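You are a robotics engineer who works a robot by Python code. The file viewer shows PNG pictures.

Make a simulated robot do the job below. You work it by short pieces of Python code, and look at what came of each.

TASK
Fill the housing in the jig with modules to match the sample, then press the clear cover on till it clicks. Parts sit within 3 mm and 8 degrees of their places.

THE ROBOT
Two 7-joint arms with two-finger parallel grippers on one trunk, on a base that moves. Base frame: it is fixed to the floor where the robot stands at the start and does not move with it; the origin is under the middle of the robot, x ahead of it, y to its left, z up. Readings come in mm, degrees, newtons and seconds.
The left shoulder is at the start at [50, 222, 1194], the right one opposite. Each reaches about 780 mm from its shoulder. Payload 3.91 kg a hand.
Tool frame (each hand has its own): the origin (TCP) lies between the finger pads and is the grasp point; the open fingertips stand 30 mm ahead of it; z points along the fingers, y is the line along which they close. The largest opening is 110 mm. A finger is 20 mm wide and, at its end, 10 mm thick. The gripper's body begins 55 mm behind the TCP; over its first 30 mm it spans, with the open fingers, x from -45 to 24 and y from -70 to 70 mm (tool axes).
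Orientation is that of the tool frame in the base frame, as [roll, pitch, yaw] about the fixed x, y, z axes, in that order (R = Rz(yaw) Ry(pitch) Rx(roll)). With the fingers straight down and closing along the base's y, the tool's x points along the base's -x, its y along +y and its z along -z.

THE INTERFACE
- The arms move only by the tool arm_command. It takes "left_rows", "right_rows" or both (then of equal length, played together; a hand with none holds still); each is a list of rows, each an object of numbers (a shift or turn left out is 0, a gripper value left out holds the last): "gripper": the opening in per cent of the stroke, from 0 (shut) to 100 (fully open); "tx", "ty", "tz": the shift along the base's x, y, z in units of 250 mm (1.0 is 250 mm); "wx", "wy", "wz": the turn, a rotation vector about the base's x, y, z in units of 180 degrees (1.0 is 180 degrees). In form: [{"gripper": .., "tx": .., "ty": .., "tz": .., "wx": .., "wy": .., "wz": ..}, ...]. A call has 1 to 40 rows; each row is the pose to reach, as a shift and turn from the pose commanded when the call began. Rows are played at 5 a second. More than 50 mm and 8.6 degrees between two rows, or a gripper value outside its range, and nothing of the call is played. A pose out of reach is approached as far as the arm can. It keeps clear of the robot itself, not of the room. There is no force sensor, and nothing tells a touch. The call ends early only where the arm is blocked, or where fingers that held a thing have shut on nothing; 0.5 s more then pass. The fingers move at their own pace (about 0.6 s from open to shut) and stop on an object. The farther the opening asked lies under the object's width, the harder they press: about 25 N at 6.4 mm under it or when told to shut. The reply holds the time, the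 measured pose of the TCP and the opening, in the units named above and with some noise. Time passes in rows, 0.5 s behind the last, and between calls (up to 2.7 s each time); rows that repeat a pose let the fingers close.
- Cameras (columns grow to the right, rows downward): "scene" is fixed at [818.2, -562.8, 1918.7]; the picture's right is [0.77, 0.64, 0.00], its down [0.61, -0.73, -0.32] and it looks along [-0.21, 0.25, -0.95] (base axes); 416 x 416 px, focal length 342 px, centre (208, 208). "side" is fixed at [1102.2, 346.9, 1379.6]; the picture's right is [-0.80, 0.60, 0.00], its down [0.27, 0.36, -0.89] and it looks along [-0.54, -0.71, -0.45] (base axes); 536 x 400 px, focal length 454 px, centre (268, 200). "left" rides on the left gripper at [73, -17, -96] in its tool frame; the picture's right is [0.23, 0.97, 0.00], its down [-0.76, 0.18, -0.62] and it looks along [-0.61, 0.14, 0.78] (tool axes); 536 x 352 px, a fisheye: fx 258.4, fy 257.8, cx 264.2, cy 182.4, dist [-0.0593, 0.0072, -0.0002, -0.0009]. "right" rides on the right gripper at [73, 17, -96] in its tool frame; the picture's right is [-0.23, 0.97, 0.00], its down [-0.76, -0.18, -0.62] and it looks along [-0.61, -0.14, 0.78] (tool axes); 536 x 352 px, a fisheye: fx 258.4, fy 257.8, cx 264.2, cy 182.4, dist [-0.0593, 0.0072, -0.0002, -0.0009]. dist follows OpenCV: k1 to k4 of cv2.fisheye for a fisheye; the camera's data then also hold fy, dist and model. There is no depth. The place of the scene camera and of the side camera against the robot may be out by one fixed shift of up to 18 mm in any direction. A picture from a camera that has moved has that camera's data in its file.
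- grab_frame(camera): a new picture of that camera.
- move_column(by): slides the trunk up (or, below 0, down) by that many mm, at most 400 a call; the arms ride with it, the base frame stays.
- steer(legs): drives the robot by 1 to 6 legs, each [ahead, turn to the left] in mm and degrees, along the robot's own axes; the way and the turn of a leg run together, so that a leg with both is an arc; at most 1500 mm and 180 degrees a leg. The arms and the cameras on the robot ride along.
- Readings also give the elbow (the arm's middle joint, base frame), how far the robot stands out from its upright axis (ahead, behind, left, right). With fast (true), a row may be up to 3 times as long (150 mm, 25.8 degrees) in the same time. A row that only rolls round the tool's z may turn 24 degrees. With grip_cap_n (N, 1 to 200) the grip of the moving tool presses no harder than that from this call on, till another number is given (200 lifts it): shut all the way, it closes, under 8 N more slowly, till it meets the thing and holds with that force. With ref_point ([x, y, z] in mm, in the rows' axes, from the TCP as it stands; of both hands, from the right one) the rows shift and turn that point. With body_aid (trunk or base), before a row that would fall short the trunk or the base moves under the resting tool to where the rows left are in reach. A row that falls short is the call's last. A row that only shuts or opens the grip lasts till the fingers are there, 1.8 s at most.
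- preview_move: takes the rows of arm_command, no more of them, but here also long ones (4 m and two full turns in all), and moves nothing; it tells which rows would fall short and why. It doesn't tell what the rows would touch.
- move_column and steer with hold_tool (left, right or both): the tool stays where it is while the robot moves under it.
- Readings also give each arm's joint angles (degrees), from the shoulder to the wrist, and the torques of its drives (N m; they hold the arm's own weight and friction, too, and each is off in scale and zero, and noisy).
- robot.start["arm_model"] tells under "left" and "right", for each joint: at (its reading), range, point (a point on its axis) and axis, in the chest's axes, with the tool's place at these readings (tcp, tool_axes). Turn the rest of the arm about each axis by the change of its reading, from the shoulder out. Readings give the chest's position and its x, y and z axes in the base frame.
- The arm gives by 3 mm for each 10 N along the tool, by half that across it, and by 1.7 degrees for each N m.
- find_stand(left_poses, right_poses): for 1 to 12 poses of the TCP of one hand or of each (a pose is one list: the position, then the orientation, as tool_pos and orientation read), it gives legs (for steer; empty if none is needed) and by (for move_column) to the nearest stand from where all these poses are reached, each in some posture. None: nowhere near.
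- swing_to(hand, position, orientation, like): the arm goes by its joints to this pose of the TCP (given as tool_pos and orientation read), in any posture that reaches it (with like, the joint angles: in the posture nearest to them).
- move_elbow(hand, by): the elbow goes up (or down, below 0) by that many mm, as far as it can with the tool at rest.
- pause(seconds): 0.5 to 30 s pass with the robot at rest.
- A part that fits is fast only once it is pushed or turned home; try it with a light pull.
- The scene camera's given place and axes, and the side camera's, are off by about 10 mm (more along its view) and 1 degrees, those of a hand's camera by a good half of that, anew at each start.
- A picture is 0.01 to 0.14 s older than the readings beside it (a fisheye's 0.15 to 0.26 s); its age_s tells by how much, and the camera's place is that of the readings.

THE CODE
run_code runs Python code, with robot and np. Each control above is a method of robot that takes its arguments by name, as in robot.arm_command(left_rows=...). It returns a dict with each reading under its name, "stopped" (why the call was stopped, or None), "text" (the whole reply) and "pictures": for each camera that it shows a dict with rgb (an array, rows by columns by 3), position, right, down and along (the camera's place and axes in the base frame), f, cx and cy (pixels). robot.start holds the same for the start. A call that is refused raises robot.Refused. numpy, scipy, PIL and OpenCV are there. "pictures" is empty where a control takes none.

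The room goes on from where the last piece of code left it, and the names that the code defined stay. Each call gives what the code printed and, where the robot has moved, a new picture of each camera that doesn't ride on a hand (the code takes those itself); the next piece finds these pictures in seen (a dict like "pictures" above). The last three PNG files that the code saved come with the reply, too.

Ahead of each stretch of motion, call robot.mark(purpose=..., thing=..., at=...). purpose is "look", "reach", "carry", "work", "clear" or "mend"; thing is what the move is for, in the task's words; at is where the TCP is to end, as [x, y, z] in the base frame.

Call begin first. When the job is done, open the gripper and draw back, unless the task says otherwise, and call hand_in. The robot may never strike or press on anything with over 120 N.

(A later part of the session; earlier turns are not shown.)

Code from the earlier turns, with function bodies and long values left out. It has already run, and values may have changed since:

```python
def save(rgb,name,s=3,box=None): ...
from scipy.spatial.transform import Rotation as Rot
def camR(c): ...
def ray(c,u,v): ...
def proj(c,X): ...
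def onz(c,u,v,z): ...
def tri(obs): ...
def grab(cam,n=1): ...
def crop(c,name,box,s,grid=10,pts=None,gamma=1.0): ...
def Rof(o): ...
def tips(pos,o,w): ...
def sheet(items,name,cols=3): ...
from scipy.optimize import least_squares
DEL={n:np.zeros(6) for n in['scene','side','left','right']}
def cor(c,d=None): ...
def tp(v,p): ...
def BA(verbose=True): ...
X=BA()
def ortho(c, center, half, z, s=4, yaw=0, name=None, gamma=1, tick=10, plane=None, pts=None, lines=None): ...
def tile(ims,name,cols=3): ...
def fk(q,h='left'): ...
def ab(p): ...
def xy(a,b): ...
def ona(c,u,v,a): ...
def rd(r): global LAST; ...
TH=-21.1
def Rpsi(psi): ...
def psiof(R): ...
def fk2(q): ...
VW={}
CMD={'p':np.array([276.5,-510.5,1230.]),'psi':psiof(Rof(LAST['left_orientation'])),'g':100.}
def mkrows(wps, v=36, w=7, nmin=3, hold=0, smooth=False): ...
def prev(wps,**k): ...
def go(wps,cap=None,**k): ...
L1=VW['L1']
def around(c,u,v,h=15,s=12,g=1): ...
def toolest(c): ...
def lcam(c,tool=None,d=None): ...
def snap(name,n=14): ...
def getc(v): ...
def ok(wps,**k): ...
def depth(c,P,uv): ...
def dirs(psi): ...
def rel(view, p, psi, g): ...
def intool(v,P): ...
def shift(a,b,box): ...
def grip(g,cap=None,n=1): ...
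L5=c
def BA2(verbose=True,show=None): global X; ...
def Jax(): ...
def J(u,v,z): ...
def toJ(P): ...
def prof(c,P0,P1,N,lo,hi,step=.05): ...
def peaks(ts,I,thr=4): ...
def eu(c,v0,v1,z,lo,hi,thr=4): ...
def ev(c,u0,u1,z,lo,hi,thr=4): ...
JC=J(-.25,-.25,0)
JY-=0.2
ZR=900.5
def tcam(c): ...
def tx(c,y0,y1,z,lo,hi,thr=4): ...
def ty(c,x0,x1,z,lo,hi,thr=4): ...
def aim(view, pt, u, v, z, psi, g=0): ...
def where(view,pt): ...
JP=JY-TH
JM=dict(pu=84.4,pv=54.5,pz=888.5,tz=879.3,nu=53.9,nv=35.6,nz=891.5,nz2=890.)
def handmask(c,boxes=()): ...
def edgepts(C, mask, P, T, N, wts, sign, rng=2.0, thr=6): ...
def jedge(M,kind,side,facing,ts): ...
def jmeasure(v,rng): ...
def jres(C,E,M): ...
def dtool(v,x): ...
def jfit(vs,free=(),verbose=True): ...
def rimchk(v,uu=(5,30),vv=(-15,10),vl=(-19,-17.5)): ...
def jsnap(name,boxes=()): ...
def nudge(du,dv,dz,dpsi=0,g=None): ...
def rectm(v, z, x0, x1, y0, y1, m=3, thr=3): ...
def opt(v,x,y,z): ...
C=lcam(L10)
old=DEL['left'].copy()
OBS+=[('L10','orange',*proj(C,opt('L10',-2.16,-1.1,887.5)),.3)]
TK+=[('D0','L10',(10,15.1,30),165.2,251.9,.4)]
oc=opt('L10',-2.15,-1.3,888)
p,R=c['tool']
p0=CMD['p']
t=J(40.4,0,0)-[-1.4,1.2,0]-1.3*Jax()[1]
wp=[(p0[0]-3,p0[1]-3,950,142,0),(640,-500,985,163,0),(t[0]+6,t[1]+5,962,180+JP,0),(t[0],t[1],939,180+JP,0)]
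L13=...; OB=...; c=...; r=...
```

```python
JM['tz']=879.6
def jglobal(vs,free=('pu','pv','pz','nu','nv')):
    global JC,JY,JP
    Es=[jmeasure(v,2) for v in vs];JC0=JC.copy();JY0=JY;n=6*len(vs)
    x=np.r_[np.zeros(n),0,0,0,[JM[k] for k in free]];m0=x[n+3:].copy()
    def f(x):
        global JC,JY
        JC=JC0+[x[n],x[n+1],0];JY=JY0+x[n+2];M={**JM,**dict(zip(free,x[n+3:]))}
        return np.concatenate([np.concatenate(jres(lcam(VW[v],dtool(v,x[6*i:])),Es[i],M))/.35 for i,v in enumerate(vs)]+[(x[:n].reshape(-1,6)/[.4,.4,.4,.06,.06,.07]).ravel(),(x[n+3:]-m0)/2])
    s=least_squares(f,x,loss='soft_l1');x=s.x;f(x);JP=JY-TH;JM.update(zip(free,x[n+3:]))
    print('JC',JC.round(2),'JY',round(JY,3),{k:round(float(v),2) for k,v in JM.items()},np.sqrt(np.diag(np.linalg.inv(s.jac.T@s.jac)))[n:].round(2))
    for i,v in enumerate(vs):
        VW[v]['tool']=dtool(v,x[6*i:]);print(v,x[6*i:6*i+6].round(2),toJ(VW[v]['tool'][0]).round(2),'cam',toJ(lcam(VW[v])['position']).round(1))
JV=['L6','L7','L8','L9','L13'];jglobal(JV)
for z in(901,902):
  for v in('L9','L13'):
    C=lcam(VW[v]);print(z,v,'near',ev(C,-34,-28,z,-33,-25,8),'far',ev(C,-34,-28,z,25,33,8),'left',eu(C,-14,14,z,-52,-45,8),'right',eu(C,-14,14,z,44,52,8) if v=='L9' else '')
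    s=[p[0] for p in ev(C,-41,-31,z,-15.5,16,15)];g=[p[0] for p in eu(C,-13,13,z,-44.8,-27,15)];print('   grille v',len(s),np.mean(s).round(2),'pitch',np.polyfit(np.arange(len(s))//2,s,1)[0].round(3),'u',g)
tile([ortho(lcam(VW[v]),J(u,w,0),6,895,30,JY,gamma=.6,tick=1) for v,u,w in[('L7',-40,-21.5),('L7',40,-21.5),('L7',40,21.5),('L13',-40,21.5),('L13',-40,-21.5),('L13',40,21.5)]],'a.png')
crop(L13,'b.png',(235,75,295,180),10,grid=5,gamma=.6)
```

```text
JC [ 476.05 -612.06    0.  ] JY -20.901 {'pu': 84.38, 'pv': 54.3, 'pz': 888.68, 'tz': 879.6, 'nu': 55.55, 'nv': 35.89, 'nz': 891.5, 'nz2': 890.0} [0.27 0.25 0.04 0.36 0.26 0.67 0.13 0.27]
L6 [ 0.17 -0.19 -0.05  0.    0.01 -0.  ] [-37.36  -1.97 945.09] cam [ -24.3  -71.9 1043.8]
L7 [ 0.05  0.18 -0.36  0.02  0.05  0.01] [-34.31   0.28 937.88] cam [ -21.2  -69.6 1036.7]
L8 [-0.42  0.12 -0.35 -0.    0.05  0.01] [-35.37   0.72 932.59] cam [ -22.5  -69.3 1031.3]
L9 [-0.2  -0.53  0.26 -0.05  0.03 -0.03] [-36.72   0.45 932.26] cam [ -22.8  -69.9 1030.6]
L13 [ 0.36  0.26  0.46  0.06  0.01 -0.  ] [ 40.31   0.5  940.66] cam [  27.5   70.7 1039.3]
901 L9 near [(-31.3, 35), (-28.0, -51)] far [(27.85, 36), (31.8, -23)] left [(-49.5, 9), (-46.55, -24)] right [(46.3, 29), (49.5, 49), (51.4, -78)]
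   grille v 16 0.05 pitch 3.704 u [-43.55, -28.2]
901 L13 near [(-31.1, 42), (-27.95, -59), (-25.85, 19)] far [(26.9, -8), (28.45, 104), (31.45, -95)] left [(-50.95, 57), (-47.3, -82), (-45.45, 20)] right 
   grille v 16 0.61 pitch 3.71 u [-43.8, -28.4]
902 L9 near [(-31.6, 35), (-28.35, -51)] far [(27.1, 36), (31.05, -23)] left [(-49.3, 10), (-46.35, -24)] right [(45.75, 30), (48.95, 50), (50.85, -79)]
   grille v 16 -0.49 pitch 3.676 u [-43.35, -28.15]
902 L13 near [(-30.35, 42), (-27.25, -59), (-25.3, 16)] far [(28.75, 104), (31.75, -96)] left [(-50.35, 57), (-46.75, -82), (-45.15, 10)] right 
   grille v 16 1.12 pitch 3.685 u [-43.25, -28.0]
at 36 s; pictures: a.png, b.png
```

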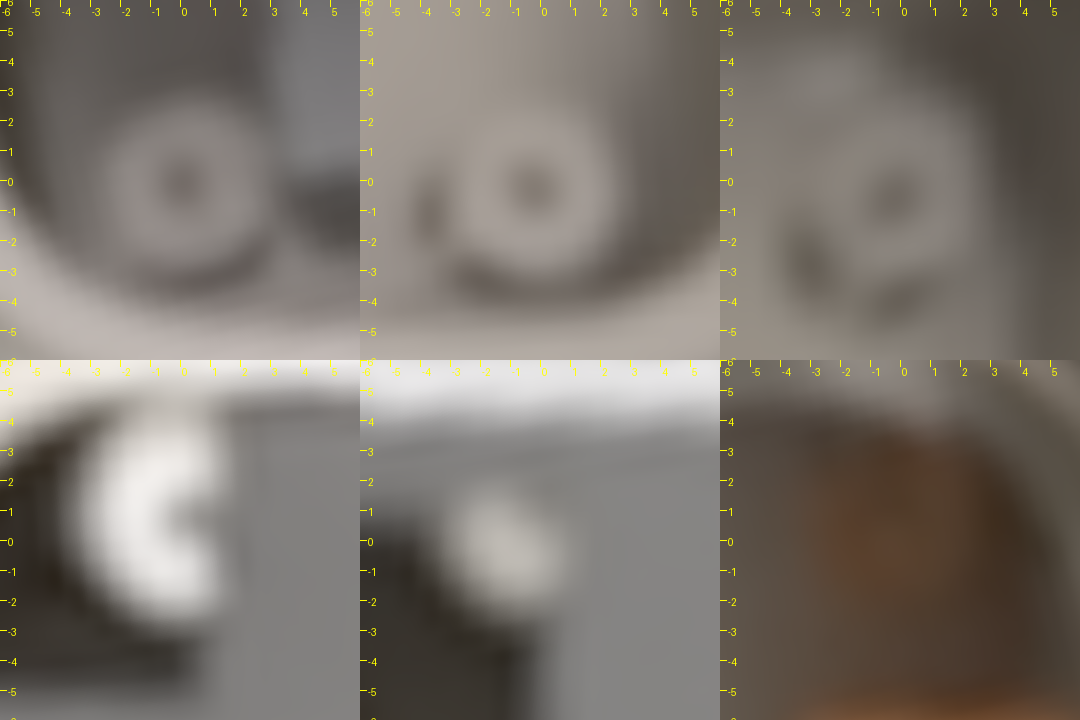

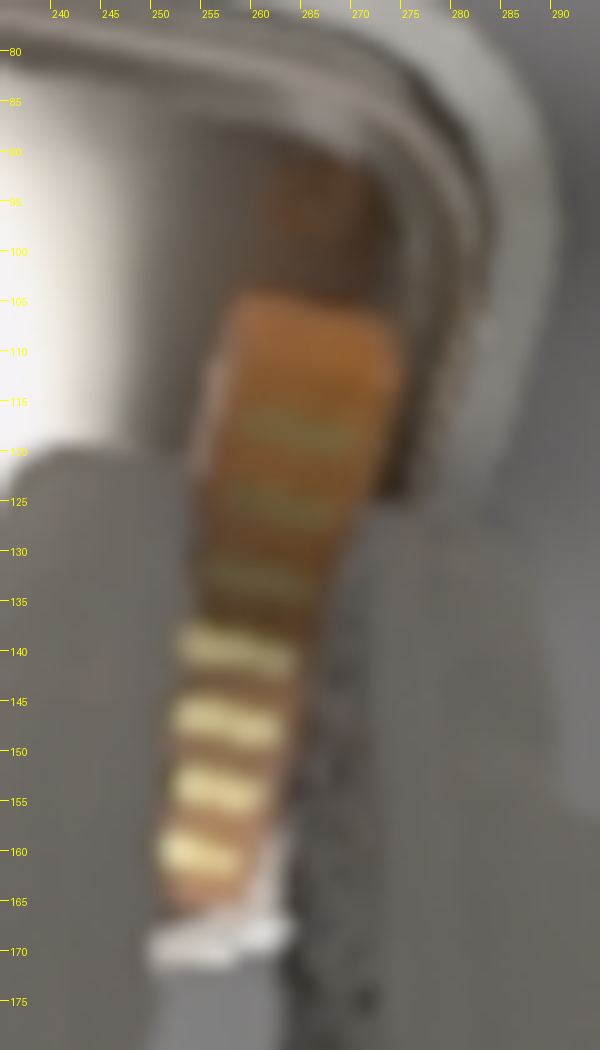

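```python
ZR=901;or_b=(1.2,.15,35.3);print(where('L13',or_b))
e=aim('L13',or_b,41.0,.15,897.9,180+JP)
r=go([(e[0],e[1],e[2]+4,e[3],0),e],v=2.5,hold=2);c=jsnap('L14',OB);print(where('L14',or_b),'slip',shift(L13,c,(250,135,266,165)))
ortho(lcam(c),J(25,0,0),(40,40),ZR,12,JY,'a.png',gamma=.6,tick=5)
```

```text
[ 40.37   1.76 905.36]
cmd [ 459.6 -650.4  931.5  180.6    0. ]
t 37.9 stopped None pos [458.9, -649.3, 931.6] ori [-180.0, -0.2, -20.7] w 8.2 
 q [90.0, 11.1, -105.9, 61.7, -82.5, 76.2, 93.8] elbow [557.0, -386.8, 1189.5] chest [174.6, -183.1, 1194.7] base [174.6, -182.9, -64.5] 
 tq [15.36, 0.47, 5.38, -0.41, 0.19, 0.07, -0.13]
L14 tool [ 459.4  -648.91  932.37] psi -179.64 z-axis [ 0.0033 -0.0001 -1.    ]
L14 corr [ 0.12  0.09  0.2   0.03 -0.01 -0.03] tool in jig [ 40.24  -2.33 932.57] psi-jig -179.87
    [('p0a', 20, -0.01, 0.08), ('p1a', 33, -0.0, 0.06), ('p2f', 53, 0.0, 0.09), ('p3a', 27, -0.0, 0.08), ('n2f', 26, 0.0, 0.1)]
   actual-cmd [-0.07  1.56  1.04]
[ 40.33  -1.03 897.28] slip [-0.35691068 -0.1151773 ]
at 38 s; pictures: scene, side, a.png
```

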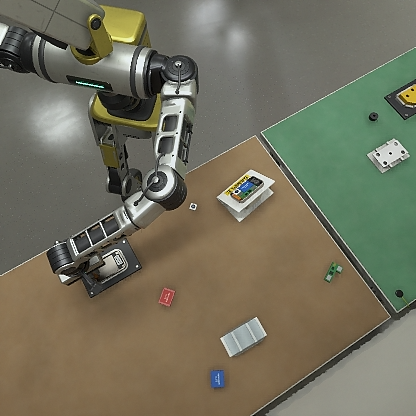

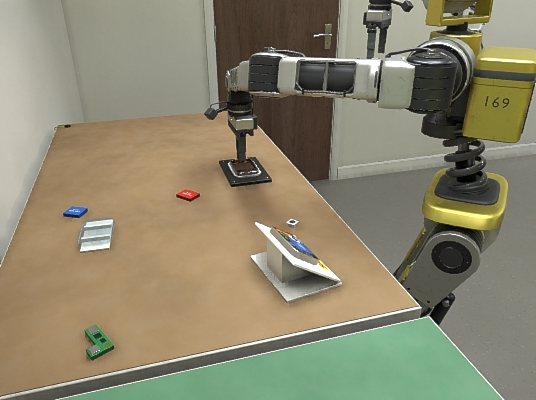

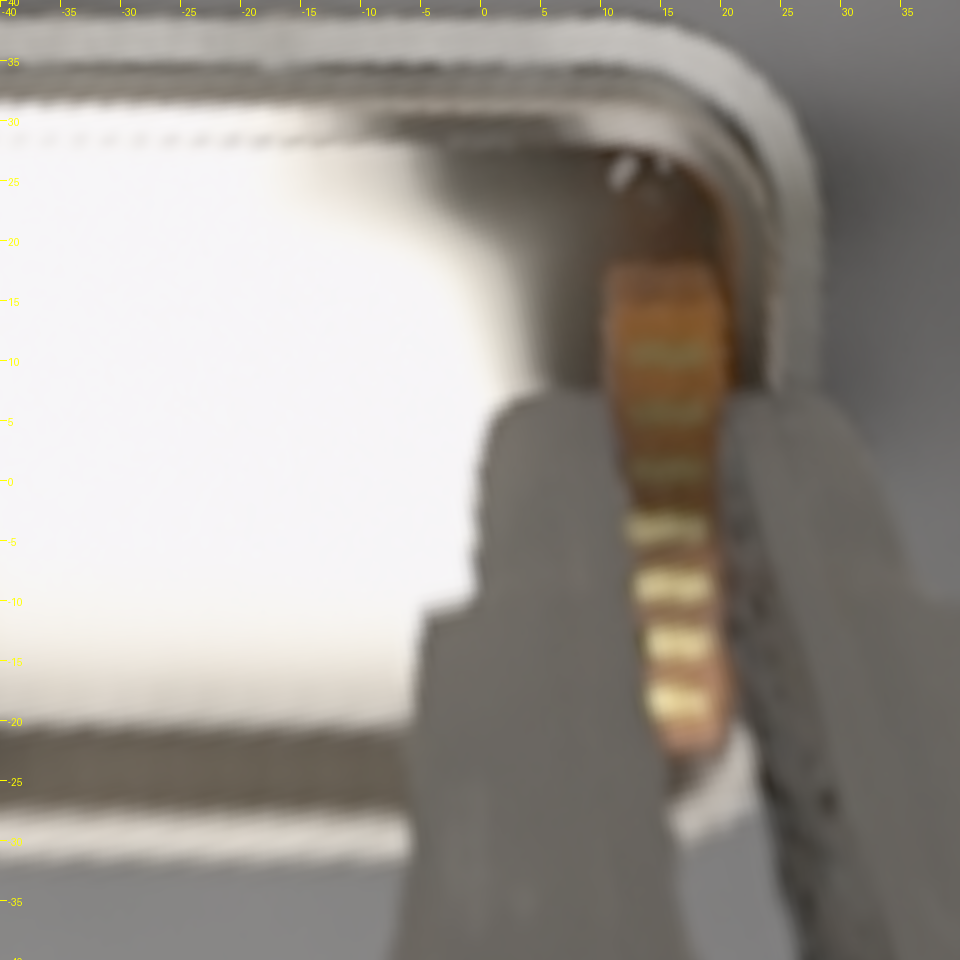

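```python
r=go([nudge(1.0,1.0,.5)],v=1,nmin=2,hold=2);c=jsnap('L15',OB);print(where('L15',or_b),'slip',shift(L13,c,(250,135,266,165)))
for v in('L12','L13','L14','L15'):print(v,tx(VW[v],-2.5,2.5,27.3,16,25),tx(VW[v],0,3,27.3,-20,2,10),ty(VW[v],13,18,27.3,-6,6))
```

```text
cmd [ 460.2 -651.7  932.   180.6    0. ]
t 39.2 stopped None pos [459.8, -651.3, 932.1] ori [-180.0, -0.1, -20.7] w 8.2 
 q [89.9, 10.7, -105.8, 60.8, -82.3, 76.3, 93.3] elbow [556.5, -389.1, 1186.6] chest [174.5, -183.0, 1194.7] base [174.6, -182.9, -64.5] 
 tq [15.01, -0.33, 5.32, -0.65, 0.1, -0.1, -0.1]
L15 tool [ 459.6  -650.85  932.26] psi -179.62 z-axis [ 0.0013  0.001  -1.    ]
L15 corr [ 0.32  0.48  0.4   0.02 -0.04 -0.08] tool in jig [ 41.54  -1.4  932.66] psi-jig -179.9
    [('p0a', 19, 0.02, 0.1), ('p1a', 33, 0.0, 0.07), ('p2f', 53, 0.0, 0.11), ('p3a', 28, 0.0, 0.1), ('n2f', 26, -0.0, 0.08)]
   actual-cmd [-0.24  1.3   0.62]
[ 41.62  -0.15 897.36] slip [-0.27638033 -0.03547508]
L12 [(16.3, -4), (19.0, -8), (21.65, 9)] [(-16.9, 13), (-14.65, 43), (-12.4, -50), (-9.9, 52), (-7.7, -63), (-5.2, 60), (-3.15, -73), (-0.5, 67), (1.5, -75)] [(-4.8, 25), (4.6, -17)]
L13 [(18.35, 6), (21.95, -24)] [(-18.9, -32), (-16.65, 10), (-14.5, 36), (-12.5, -41), (-9.8, 38), (-7.7, -49), (-5.1, 40), (-3.1, -46), (-0.4, 22), (1.45, -34)] [(-5.35, 26), (-4.05, -17), (4.65, -21)]
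L14 [(18.6, -8), (21.85, -12)] [(-17.05, 27), (-14.5, 37), (-12.5, -41), (-9.8, 38), (-7.7, -49), (-5.1, 39), (-3.1, -46), (-0.4, 15), (1.4, -27)] [(-5.15, 18), (4.55, -19)]
L15 [(18.65, -10), (21.85, -11)] [(-17.3, 17), (-14.5, 36), (-12.5, -41), (-9.75, 37), (-7.7, -48), (-5.1, 39), (-3.1, -45), (-0.4, 14), (1.4, -27)] [(-5.15, 18), (4.6, -19)]
at 39 s; pictures: scene, side
```

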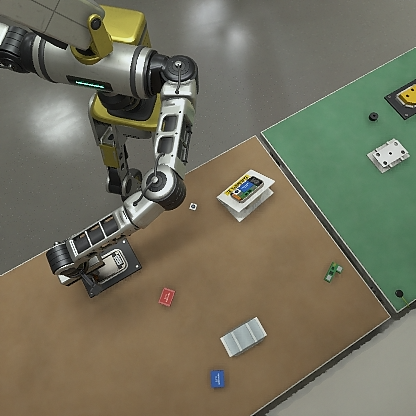

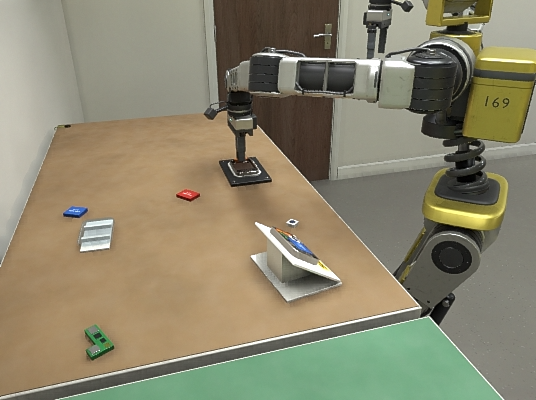

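```python
robot.mark(purpose='clear',thing='orange module',at=[460,-651,933])
r=grip(15,n=2);c=jsnap('L16',OB)
ortho(lcam(c),J(25,0,0),(40,40),900,12,JY,'a.png',gamma=.6,tick=5)
C=lcam(c);print(ev(C,39,44,900,-24,24));print(eu(C,10,16,900,34,50),eu(C,-16,-8,900,34,50))
ortho(lcam(L1),X['cam'],25,888.3,14,TH,'b.png',tick=5)
```

```text
t 40.0 stopped None pos [459.8, -651.2, 932.0] ori [-180.0, -0.1, -20.8] w 16.2 
 q [89.9, 10.7, -105.8, 60.9, -82.4, 76.3, 93.3] elbow [556.5, -389.1, 1186.6] chest [174.5, -182.9, 1194.7] base [174.6, -182.9, -64.5] 
 tq [14.41, 0.33, 5.06, -0.41, 0.13, -0.12, -0.11]
L16 tool [ 459.53 -650.69  932.19] psi -179.69 z-axis [ 0.0018  0.0007 -1.    ]
L16 corr [ 0.23  0.35  0.28  0.03 -0.05 -0.01] tool in jig [ 41.58  -1.56 932.47] psi-jig -179.91
    [('p0a', 16, -0.01, 0.07), ('p1a', 33, 0.0, 0.07), ('p2f', 53, -0.0, 0.1), ('p3a', 27, 0.0, 0.09), ('n2f', 26, -0.0, 0.08)]
   actual-cmd [-0.41  1.32  0.44]
[(-19.85, 40), (-17.45, -17), (-15.45, 49), (-13.35, -50), (-10.8, 55), (-8.65, -59), (-6.1, 57), (-4.0, -67), (-1.35, 50), (0.7, -58), (3.4, 21), (5.2, -22), (8.05, -4), (10.1, 5), (12.85, 6), (14.8, -6), (17.75, -21), (20.9, -5)]
[(36.7, 14), (45.95, -16), (47.3, 10), (49.45, 6)] [(34.7, 81), (36.75, -69), (38.45, 30), (41.7, -5), (45.35, -42), (47.35, 59), (49.65, -31)]
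at 40 s; pictures: scene, side, a.png, b.png
```

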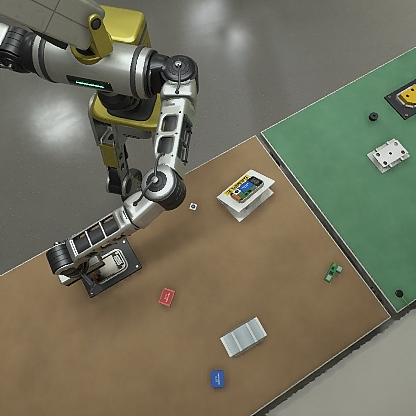

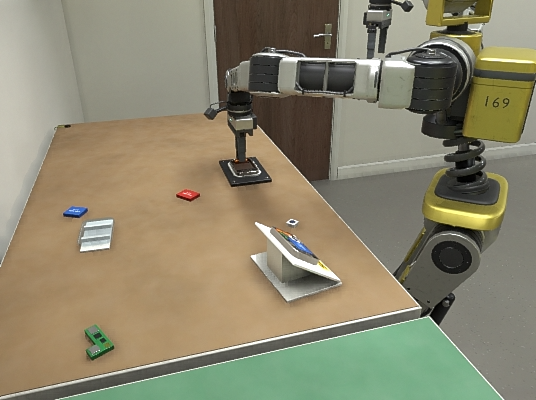

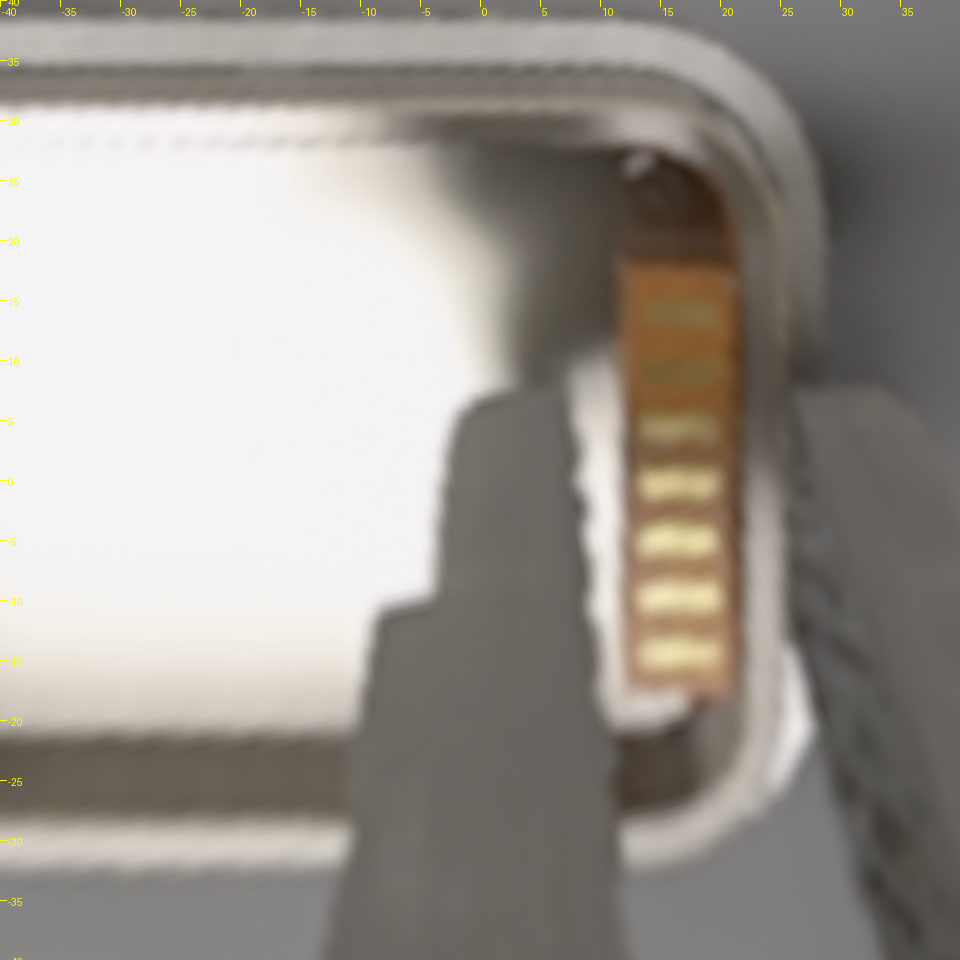

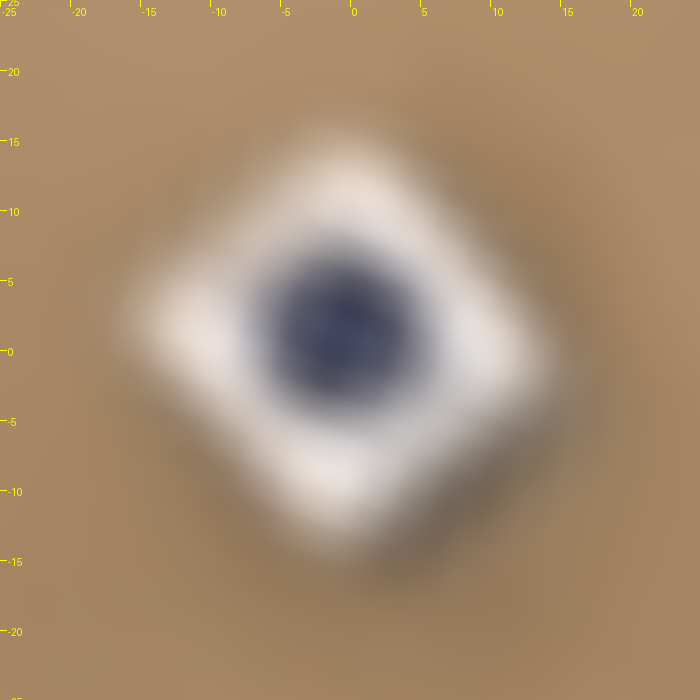

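```python
p0=CMD['p']
wp=[(p0[0]+1,p0[1]+3,966,179,18),(545,-400,975,143,33),(556.7,-309.8,944,132,35)]
if ok(wp):
    robot.mark(purpose='reach',thing='camera module',at=[557,-309,915])
    r=go(wp,hold=2);c=snap('L17');L17=c;save(np.clip(c['rgb'],0,255),'a.png',2)
    p,R=c['tool'];ortho(lcam(c),p,(25,25),888,16,TH+psiof(R),'b.png',tick=5,gamma=.9)
    rectm('L17',888,-10,10,-10,10,m=4,thr=8)
```

```text
13 rows: every row is in reach
cmd [ 556.7 -309.8  944.   132.    35. ]
t 43.1 stopped None pos [554.7, -307.7, 943.6] ori [179.7, -0.2, -69.1] w 38.0 
 q [98.2, 83.8, -114.2, 139.2, -101.8, 78.7, 52.2] elbow [684.2, -56.3, 1193.7] chest [174.5, -183.2, 1194.5] base [174.5, -182.9, -64.5] 
 tq [5.94, -1.26, 5.08, 1.03, 0.23, 0.09, -0.06]
L17 tool [ 554.81 -307.89  943.77] psi 132.06 z-axis [-0.0024 -0.0045 -1.    ]
y -4.25 left [(-7.7, 73)] right [(8.75, 37), (12.15, -68)]
y 4.25 left [(-7.45, 75)] right [(8.6, 23), (12.45, -66)]
x -4.25 near [(-10.7, 51), (-6.55, -14)] far [(9.1, -54)]
x 4.25 near [(-13.7, 12), (-10.85, 55), (-7.35, -45)] far [(6.35, 37), (9.0, -62)]
camera 13.94 -70.0 154.38
at 43 s; pictures: scene, side, a.png, b.png
```

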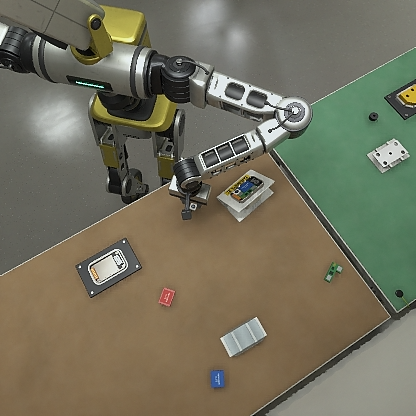

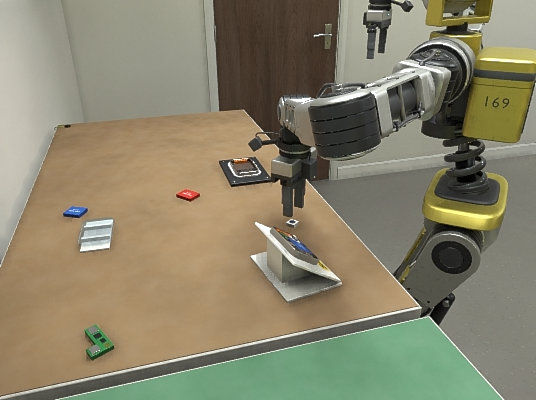

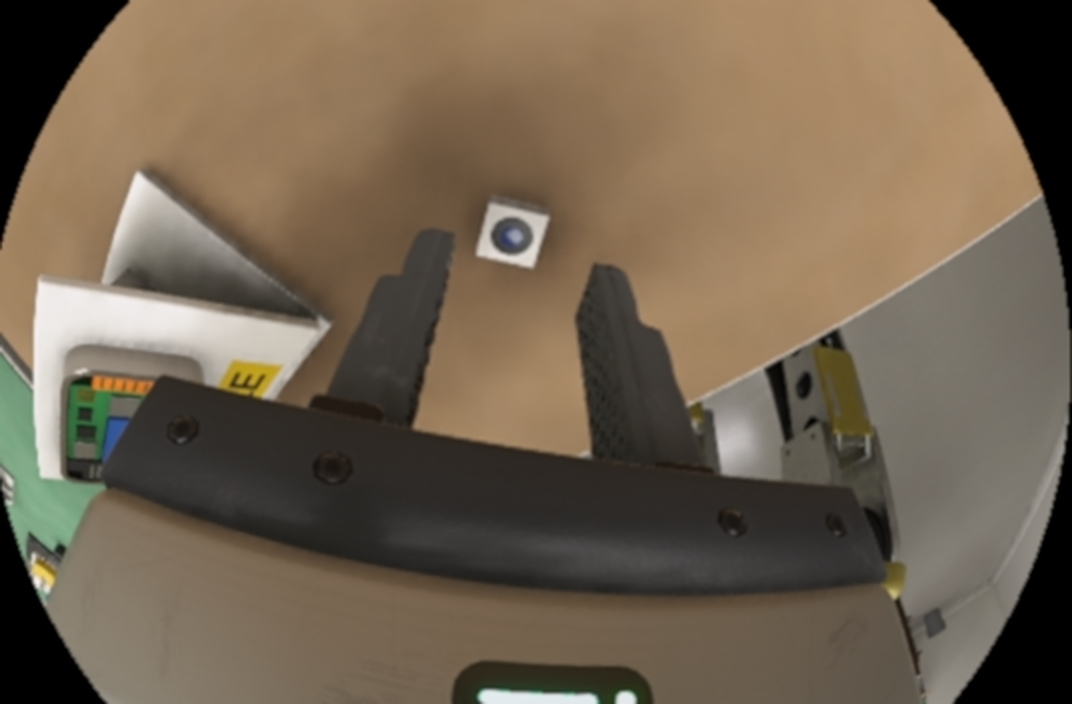

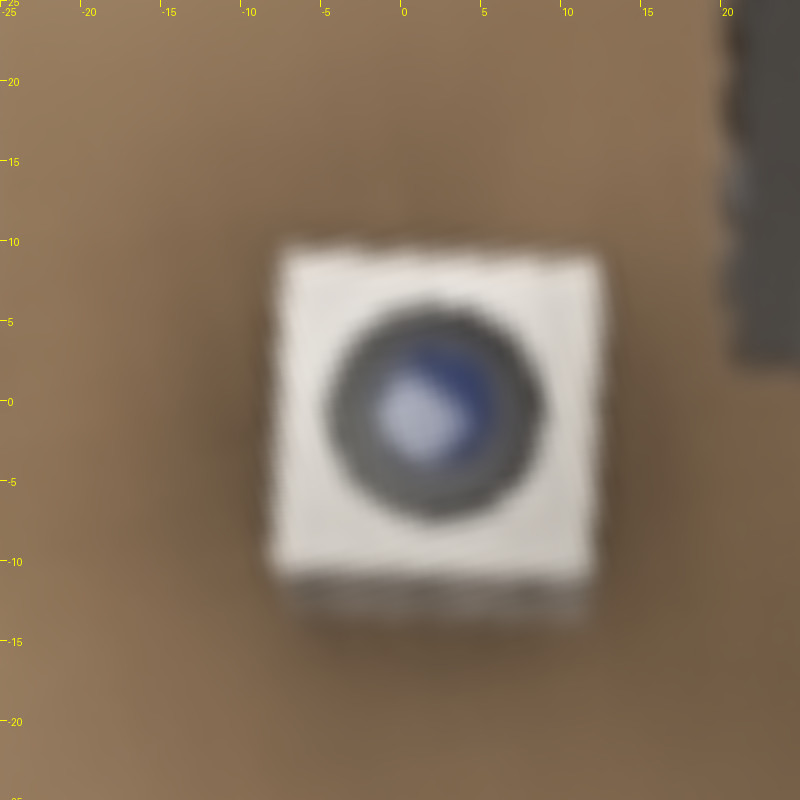

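```python
oc=opt('L17',2.35,-.85,888);print(oc)
r=go([(oc[0]+1.2,oc[1]-1,915.1,130.5,26)],v=10,hold=2);c=snap('L18')
rectm('L18',888,-10,10,-10,10,thr=8)
```

```text
[ 557.30384327 -307.83903937  888.        ]
cmd [ 558.5 -308.8  915.1  130.5   26. ]
t 44.6 stopped None pos [556.2, -305.8, 914.9] ori [179.9, -0.1, -70.9] w 28.0 
 q [93.8, 82.4, -116.6, 137.0, -106.8, 74.1, 50.9] elbow [686.7, -62.2, 1187.9] chest [174.5, -183.1, 1194.5] base [174.5, -182.9, -64.5] 
 tq [6.19, 0.13, 5.0, 1.75, 0.17, 0.05, -0.13]
L18 tool [ 557.27 -306.44  915.13] psi 130.31 z-axis [-0.0017 -0.0019 -1.    ]
y -4.25 left [(-10.15, 77), (-7.25, -9)] right [(7.25, 13), (9.9, -66)]
y 4.25 left [(-9.95, 59), (-7.3, -12)] right [(9.8, -55)]
x -4.25 near [(-13.85, 15), (-10.45, 38), (-7.35, -18)] far [(7.25, 9), (9.35, -46)]
x 4.25 near [(-13.9, 14), (-10.5, 36), (-7.4, -17)] far [(9.3, -38)]
camera 13.78 -70.21 125.6
at 45 s; pictures: scene, side
```

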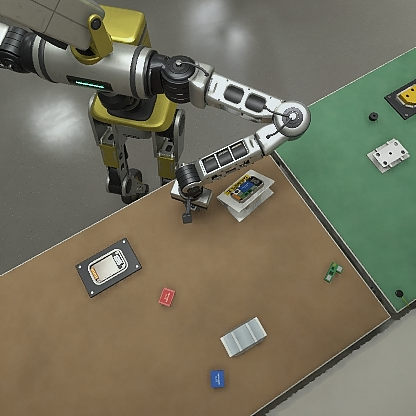

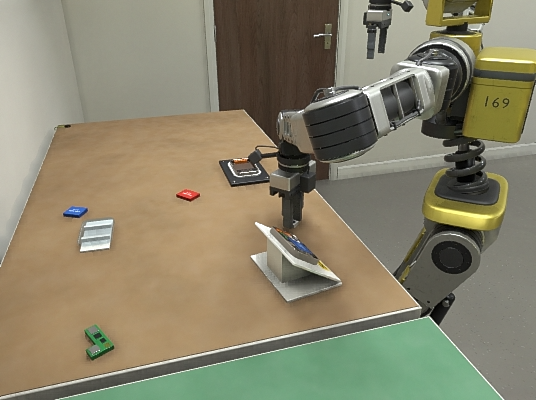

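```python
r=grip(0,12);c=snap('L19');print(tx(c,-3,7,27.2,7.5,17),tx(c,-3,7,27.2,-13,-7.5))
p0=CMD['p'];t=J(26.0,-17.2-.55,0)-[-.2,1.3,0]
wp=[(p0[0]-1,p0[1]-4,945,131,0),(t[0]+4,t[1]+10,958,179,0),(t[0],t[1],939,180.3+JP,0)]
if 18<r['left_width']<21 and ok(wp):
    robot.mark(purpose='carry',thing='camera module',at=[451,-630,933])
    r=go(wp,hold=2);CB=[((-11,12),(-11,11),(26,36))];c=jsnap('L20',CB)
    print(tx(c,-3,7,27.2,7.5,17),tx(c,-3,7,27.2,-13,-7.5),ty(c,7.5,9.5,27.2,-13,13))
    cam_b=(.55,0,35.2);print(where('L20',cam_b))
    ortho(lcam(c),JC,(65,45),900,12,JY,'a.png',gamma=.7,tick=5)
```

```text
t 45.7 stopped None pos [556.6, -305.5, 915.1] ori [179.9, -0.1, -70.8] w 19.1 
 q [93.7, 82.6, -116.5, 137.0, -106.8, 74.1, 50.8] elbow [686.6, -62.4, 1185.2] chest [174.5, -183.1, 1194.5] base [174.5, -182.9, -64.5] 
 tq [5.57, -0.57, 4.81, 1.81, 0.16, 0.03, -0.08]
L19 tool [ 557.7  -306.06  915.21] psi 130.39 z-axis [-0.0018 -0.002  -1.    ]
[(7.8, 20), (11.0, -22), (14.1, -22)] [(-9.0, 28)]
13 rows: every row is in reach
cmd [ 450.4 -631.3  939.   180.5    0. ]
t 48.9 stopped None pos [450.1, -631.0, 939.0] ori [-179.8, 0.0, -20.7] w 19.1 
 q [91.0, 14.4, -104.9, 69.9, -83.8, 76.6, 98.8] elbow [571.2, -374.9, 1192.5] chest [174.6, -183.1, 1194.3] base [174.5, -182.9, -64.5] 
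 tq [14.87, -0.12, 5.86, -0.81, 0.14, -0.02, -0.16]
L20 tool [ 450.4  -629.97  939.33] psi -179.54 z-axis [-0.0008  0.0022 -1.    ]
L20 corr [-0.05 -0.17  0.18 -0.05 -0.24 -0.03] tool in jig [ 26.06 -17.56 939.51] psi-jig -179.76
    [('p0a', 27, -0.1, 0.18), ('p1a', 33, -0.09, 0.07), ('p2a', 28, 0.11, 0.07), ('p3a', 25, 0.1, 0.07), ('n2f', 26, 0.01, 0.07)]
   actual-cmd [-0.04  1.17  0.51]
[(7.8, 13), (10.45, 7), (14.25, -37)] [(-9.05, 31)] [(-10.55, 4), (-4.7, 5), (2.3, 6), (9.8, -24), (11.25, 8)]
[ 25.97 -16.91 904.31]
at 49 s; pictures: scene, side, a.png
```

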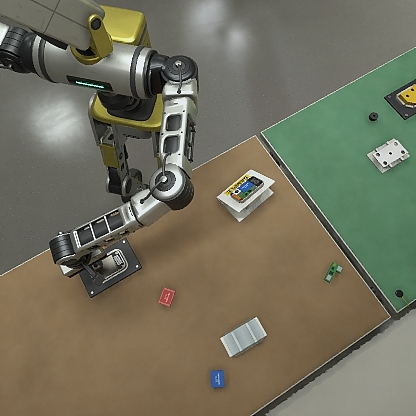

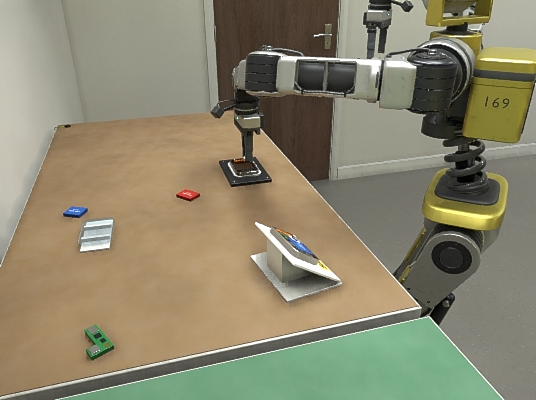

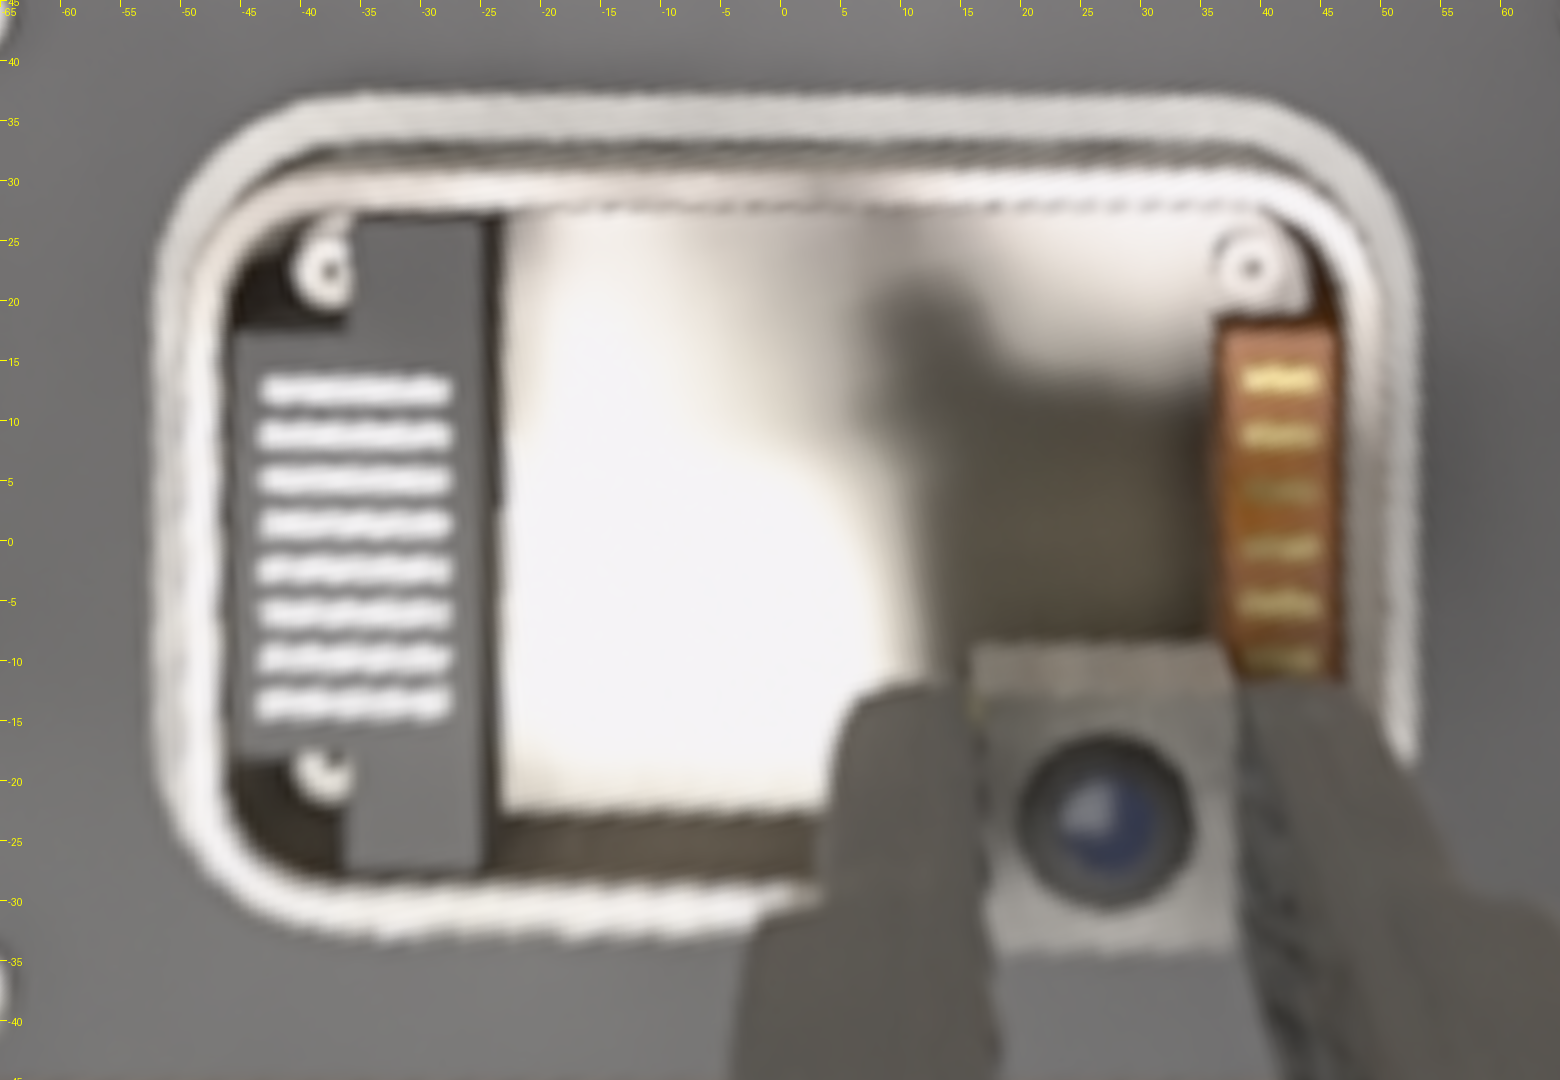

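```python
_jm=jmeasure
def jmeasure(v,rng):
    cj=toJ(lcam(VW[v])['position'])
    return [e for e in _jm(v,rng) if not(e[0]=='p' and -10<[cj[0],-cj[0],cj[1],-cj[1]][e[1]]-JM['p'+'uuvv'[e[1]]]<10)]
def feat(v):
    C=lcam(VW[v]);z=900.5
    s=[p[0] for p in ev(C,-41,-31,z,-15.5,16,15)];g=[p[0] for p in eu(C,-13,13,z,-44.8,-27,15)]
    print(v,'grille n',len(s),'v',np.mean(s).round(2) if s else None,'u',np.mean(g).round(2) if len(g)==2 else g,'| stripes',[p[0] for p in ev(C,39.5,43.5,900.3,-16.5,16.5,8)])
    print('   near',ev(C,-34,-28,ZR,-33,-26,15),'far',ev(C,-34,-28,ZR,26,33,15),'left',eu(C,-14,14,ZR,-52,-46,15),'right',eu(C,8,16,ZR,44,52,10))
for v in('L9','L13','L15','L16','L20'):feat(v)
jfit(['L20']);feat('L20');print(where('L20',cam_b))
```

```text
L9 grille n 16 v 0.33 u -35.92 | stripes []
   near [(-31.3, 35), (-28.0, -51)] far [(27.85, 36), (31.8, -23)] left [(-46.6, -24)] right [(46.25, 31), (49.5, 44), (51.45, -73)]
L13 grille n 16 v 0.36 u -36.33 | stripes [-15.2, -12.35, -10.05, -7.15, -5.05]
   near [(-31.1, 42), (-27.95, -59)] far [(28.45, 104), (31.45, -95)] left [(-50.95, 57), (-47.3, -82)] right [(46.6, -20), (48.8, 19), (50.3, 14)]
L15 grille n 16 v 0.34 u -35.7 | stripes [-16.25, -14.3, -12.2, -9.45, -7.3, -4.6, -2.6, 15.2]
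   near [(-31.1, 41), (-27.95, -55)] far [(28.45, 109), (31.45, -96)] left [(-50.8, 49), (-46.75, -77)] right [(46.65, -17), (49.4, 17)]
L16 grille n 16 v -0.06 u -35.48 | stripes [-15.25, -13.15, -10.6, -8.5, -5.95, -3.8, -1.2, 0.85, 3.55, 5.4]
   near [(-31.3, 38), (-28.2, -51), (-26.3, 17)] far [(28.15, 112), (31.2, -98)] left [(-50.85, 50), (-46.6, -78)] right [(45.8, -16)]
L20 grille n 16 v -0.39 u -35.25 | stripes [-11.8, -10.45, -8.85, -6.15, -4.25, -1.5, 0.3, 3.25, 5.05, 7.9, 9.7, 12.6, 14.35]
   near [(-32.2, 69), (-28.5, -91), (-26.55, 22)] far [(26.4, -17), (27.8, 111), (30.7, -80)] left [(-51.55, 60), (-49.05, 35), (-46.45, -100)] right [(45.6, -40), (47.2, 65), (49.55, -17), (50.9, 14)]
L20 corr [ 0.07 -0.16  0.26 -0.09 -0.2   0.03] tool in jig [ 26.01 -17.45 939.58] psi-jig -179.71
    [('p0a', 27, -0.01, 0.15), ('p1a', 33, -0.09, 0.07), ('p3a', 25, 0.11, 0.06), ('n2f', 26, 0.1, 0.05)]
L20 grille n 16 v -0.37 u -35.3 | stripes [-11.75, -10.4, -8.8, -6.1, -4.2, -1.4, 0.35, 3.3, 5.1, 8.0, 9.8, 12.65, 14.45]
   near [(-32.2, 69), (-28.45, -91), (-26.55, 22)] far [(26.4, -17), (27.8, 111), (30.75, -80)] left [(-51.55, 60), (-49.1, 35), (-46.5, -101)] right [(45.55, -39), (47.2, 64), (49.55, -16), (50.9, 14)]
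[ 25.95 -16.82 904.39]
at 49 s; pictures: none, as the robot has not moved
```

```python
C=lcam(VW['L20']);print('orange',eu(C,-8,2,900,34,48,6),eu(C,2,16,900,34,48,6));print('near',ev(C,-22,-12,ZR,-34,-25,15),ev(C,-12,-3,ZR,-34,-25,15),'far',ev(C,-20,0,ZR,26,33,8),ev(C,15,34,ZR,26,33,8))
cam_b=(.85,-.1,35.2);print(where('L20',cam_b))
e=aim('L20',cam_b,26.4,-17.2,898.4,180+JP)
r=go([(e[0],e[1],e[2]+3.5,e[3],0),e],v=2.5,hold=2);c=jsnap('L21',CB);print(where('L21',cam_b),tx(c,-3,7,27.2,7.5,17),tx(c,-3,7,27.2,-13,-7.5));feat('L21')
C=lcam(c);print('orange',eu(C,-6,2,900,34,48,6),eu(C,2,16,900,34,48,6))
ortho(lcam(c),J(20,-5,0),(40,35),900,12,JY,'a.png',gamma=.7,tick=5)
```

```text
orange [(37.3, 16), (45.6, -22), (47.3, 34)] [(37.2, 27), (45.75, -33), (47.4, 53)]
near [(-32.1, 66), (-28.35, -86)] [(-32.0, 70), (-28.35, -85)] far [(27.35, -34), (28.55, 31), (30.8, -73)] [(27.4, -23), (28.65, 38), (31.05, -95)]
[ 25.85 -16.52 904.39]
cmd [ 449.6 -631.6  933.   180.2    0. ]
t 50.4 stopped None pos [450.5, -631.6, 933.9] ori [-179.9, 0.0, -21.1] w 19.1 
 q [90.4, 14.2, -105.2, 69.6, -84.2, 76.1, 98.4] elbow [570.7, -378.3, 1189.1] chest [174.6, -183.1, 1194.3] base [174.5, -182.9, -64.5] 
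 tq [15.14, 0.66, 5.84, -0.33, 0.15, 0.06, -0.12]
L21 tool [ 450.18 -630.34  933.75] psi 180.0 z-axis [-0.0003  0.0015 -1.    ]
L21 corr [-1.13  0.36 -0.39 -0.12 -0.19 -0.02] tool in jig [ 26.38 -18.83 933.36] psi-jig 179.78
    [('p0a', 28, -0.05, 0.15), ('p1a', 33, -0.08, 0.05), ('p3a', 24, 0.2, 0.07), ('n2f', 26, 0.11, 0.06)]
   actual-cmd [-0.52  1.6   0.34]
[ 26.26 -17.87 898.16] [(7.8, 13), (14.2, -30)] [(-10.2, 46), (-8.35, -12)]
L21 grille n 16 v -0.46 u -35.4 | stripes [-9.45, -6.4, -4.6, 7.6, 9.35, 12.2, 14.05, 16.3]
   near [(-31.9, 72), (-28.55, -91), (-26.65, 22)] far [(26.35, -20), (27.7, 109), (30.6, -77), (32.9, 15)] left [(-51.5, 64), (-49.1, 37), (-46.5, -105)] right [(45.5, -47), (47.2, 64), (49.55, -20), (50.8, 11)]
orange [(36.95, 12), (45.9, -18), (47.45, 34)] [(37.25, 27), (45.8, -37), (47.4, 51)]
at 50 s; pictures: scene, side, a.png
```

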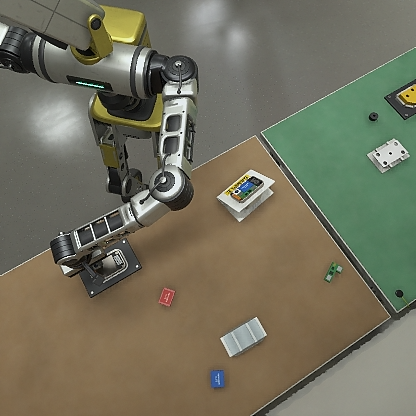

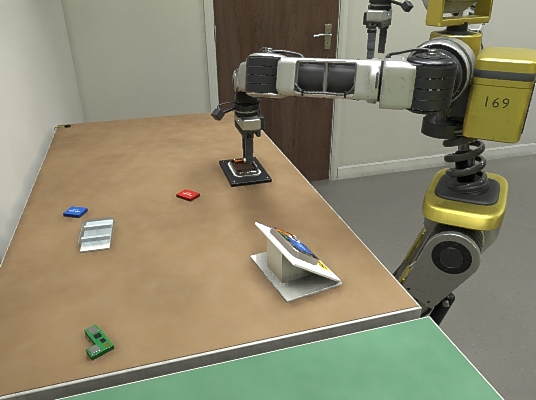

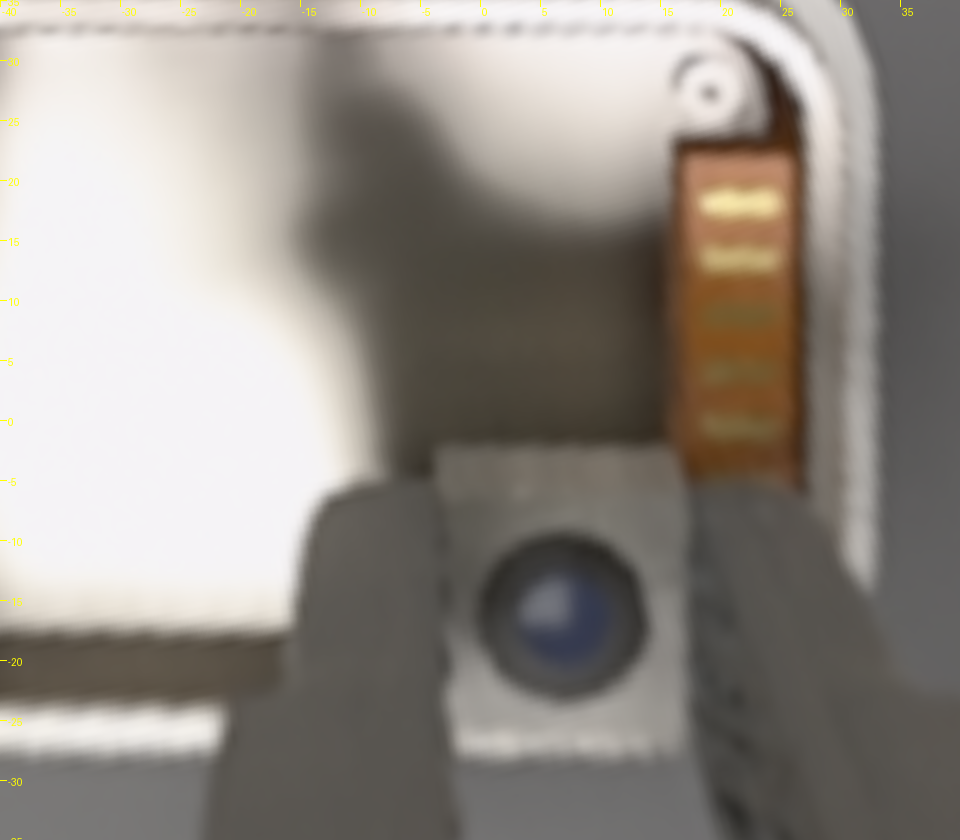

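```python
robot.mark(purpose='clear',thing='camera module',at=[450,-630,933])
r=grip(24,n=2);c=jsnap('L22',CB);C=lcam(c);feat('L22')
print('cam u',eu(C,-10.5,-8.8,900,13,40,8),eu(C,-26.5,-25,900,13,40,8),'v',ev(C,17.5,19.3,900,-31,-3,8),ev(C,33.3,35,900,-31,-3,8))
ortho(lcam(c),JC,(65,45),900,12,JY,'a.png',gamma=.7,tick=5)
D22=grab('side',8);D22['name']='side';S22=grab('scene',8);S22['name']='scene'
hd=np.radians(-64.5);Rb=Rot.from_euler('z',hd).as_matrix();b0=np.array([174.5,-182.9,0])
pp=np.array([[35,100,880],[22,134,880],[-10,147,880],[-90,147,880],[-130,100,880],[30,155,800],[80,150,700],[180,150,500]])@Rb.T+b0
tile([crop(D22,None,(380,130,536,330),5,pts=proj(cor(D22),pp)),crop(S22,None,(70,40,226,240),5,pts=proj(cor(S22),pp))],'b.png',2)
print([ab(p).round() for p in pp],ab(b0),ab(b0+Rb@[50,222,0]))
```

```text
t 51.2 stopped None pos [450.6, -631.6, 933.9] ori [-179.9, 0.0, -21.1] w 26.2 
 q [90.4, 14.2, -105.2, 69.6, -84.2, 76.1, 98.4] elbow [570.7, -378.3, 1189.1] chest [174.5, -183.1, 1194.3] base [174.5, -182.9, -64.5] 
 tq [14.98, -0.12, 5.94, -0.37, 0.15, 0.04, -0.1]
L22 tool [ 450.21 -630.34  933.75] psi -180.0 z-axis [-0.0003  0.0016 -1.    ]
L22 corr [-1.12  0.31 -0.38 -0.05 -0.24 -0.01] tool in jig [ 26.41 -18.78 933.37] psi-jig 179.79
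    [('p0a', 26, -0.0, 0.13), ('p1a', 33, -0.08, 0.07), ('p3a', 26, 0.11, 0.06), ('n2f', 26, 0.1, 0.08)]
   actual-cmd [-0.48  1.55  0.35]
L22 grille n 16 v -0.47 u -35.38 | stripes [-15.65, -13.9, -10.75, -9.1, -6.45, -4.65, 7.6, 9.4, 12.2, 14.05, 16.3]
   near [(-31.9, 73), (-28.55, -93), (-26.7, 22)] far [(26.35, -20), (27.7, 114), (30.55, -81), (32.05, -25)] left [(-51.4, 66), (-49.05, 37), (-46.45, -109)] right [(45.7, -49), (47.25, 71), (49.75, -20), (50.95, 11)]
cam u [(13.25, 19), (16.35, -47), (36.2, -49), (38.4, 20)] [(13.6, -16), (16.15, 62), (25.05, -11), (33.6, -8), (36.3, -62)] v [(-29.25, -83), (-27.45, 41), (-18.15, -10), (-8.05, -31)] [(-29.35, -53), (-27.5, 33), (-7.9, -49), (-4.8, -11)]
[array([-191.,  -59.]), array([-177.,  -26.]), array([-192.,    6.]), array([-250.,   61.]), array([-311.,   54.]), array([-157.,  -16.]), array([-124.,  -54.]), array([ -51., -123.])] [-285.30127919 -107.8177585 ] [-96.43911824  19.12744291]
at 51 s; pictures: scene, side, a.png, b.png
```

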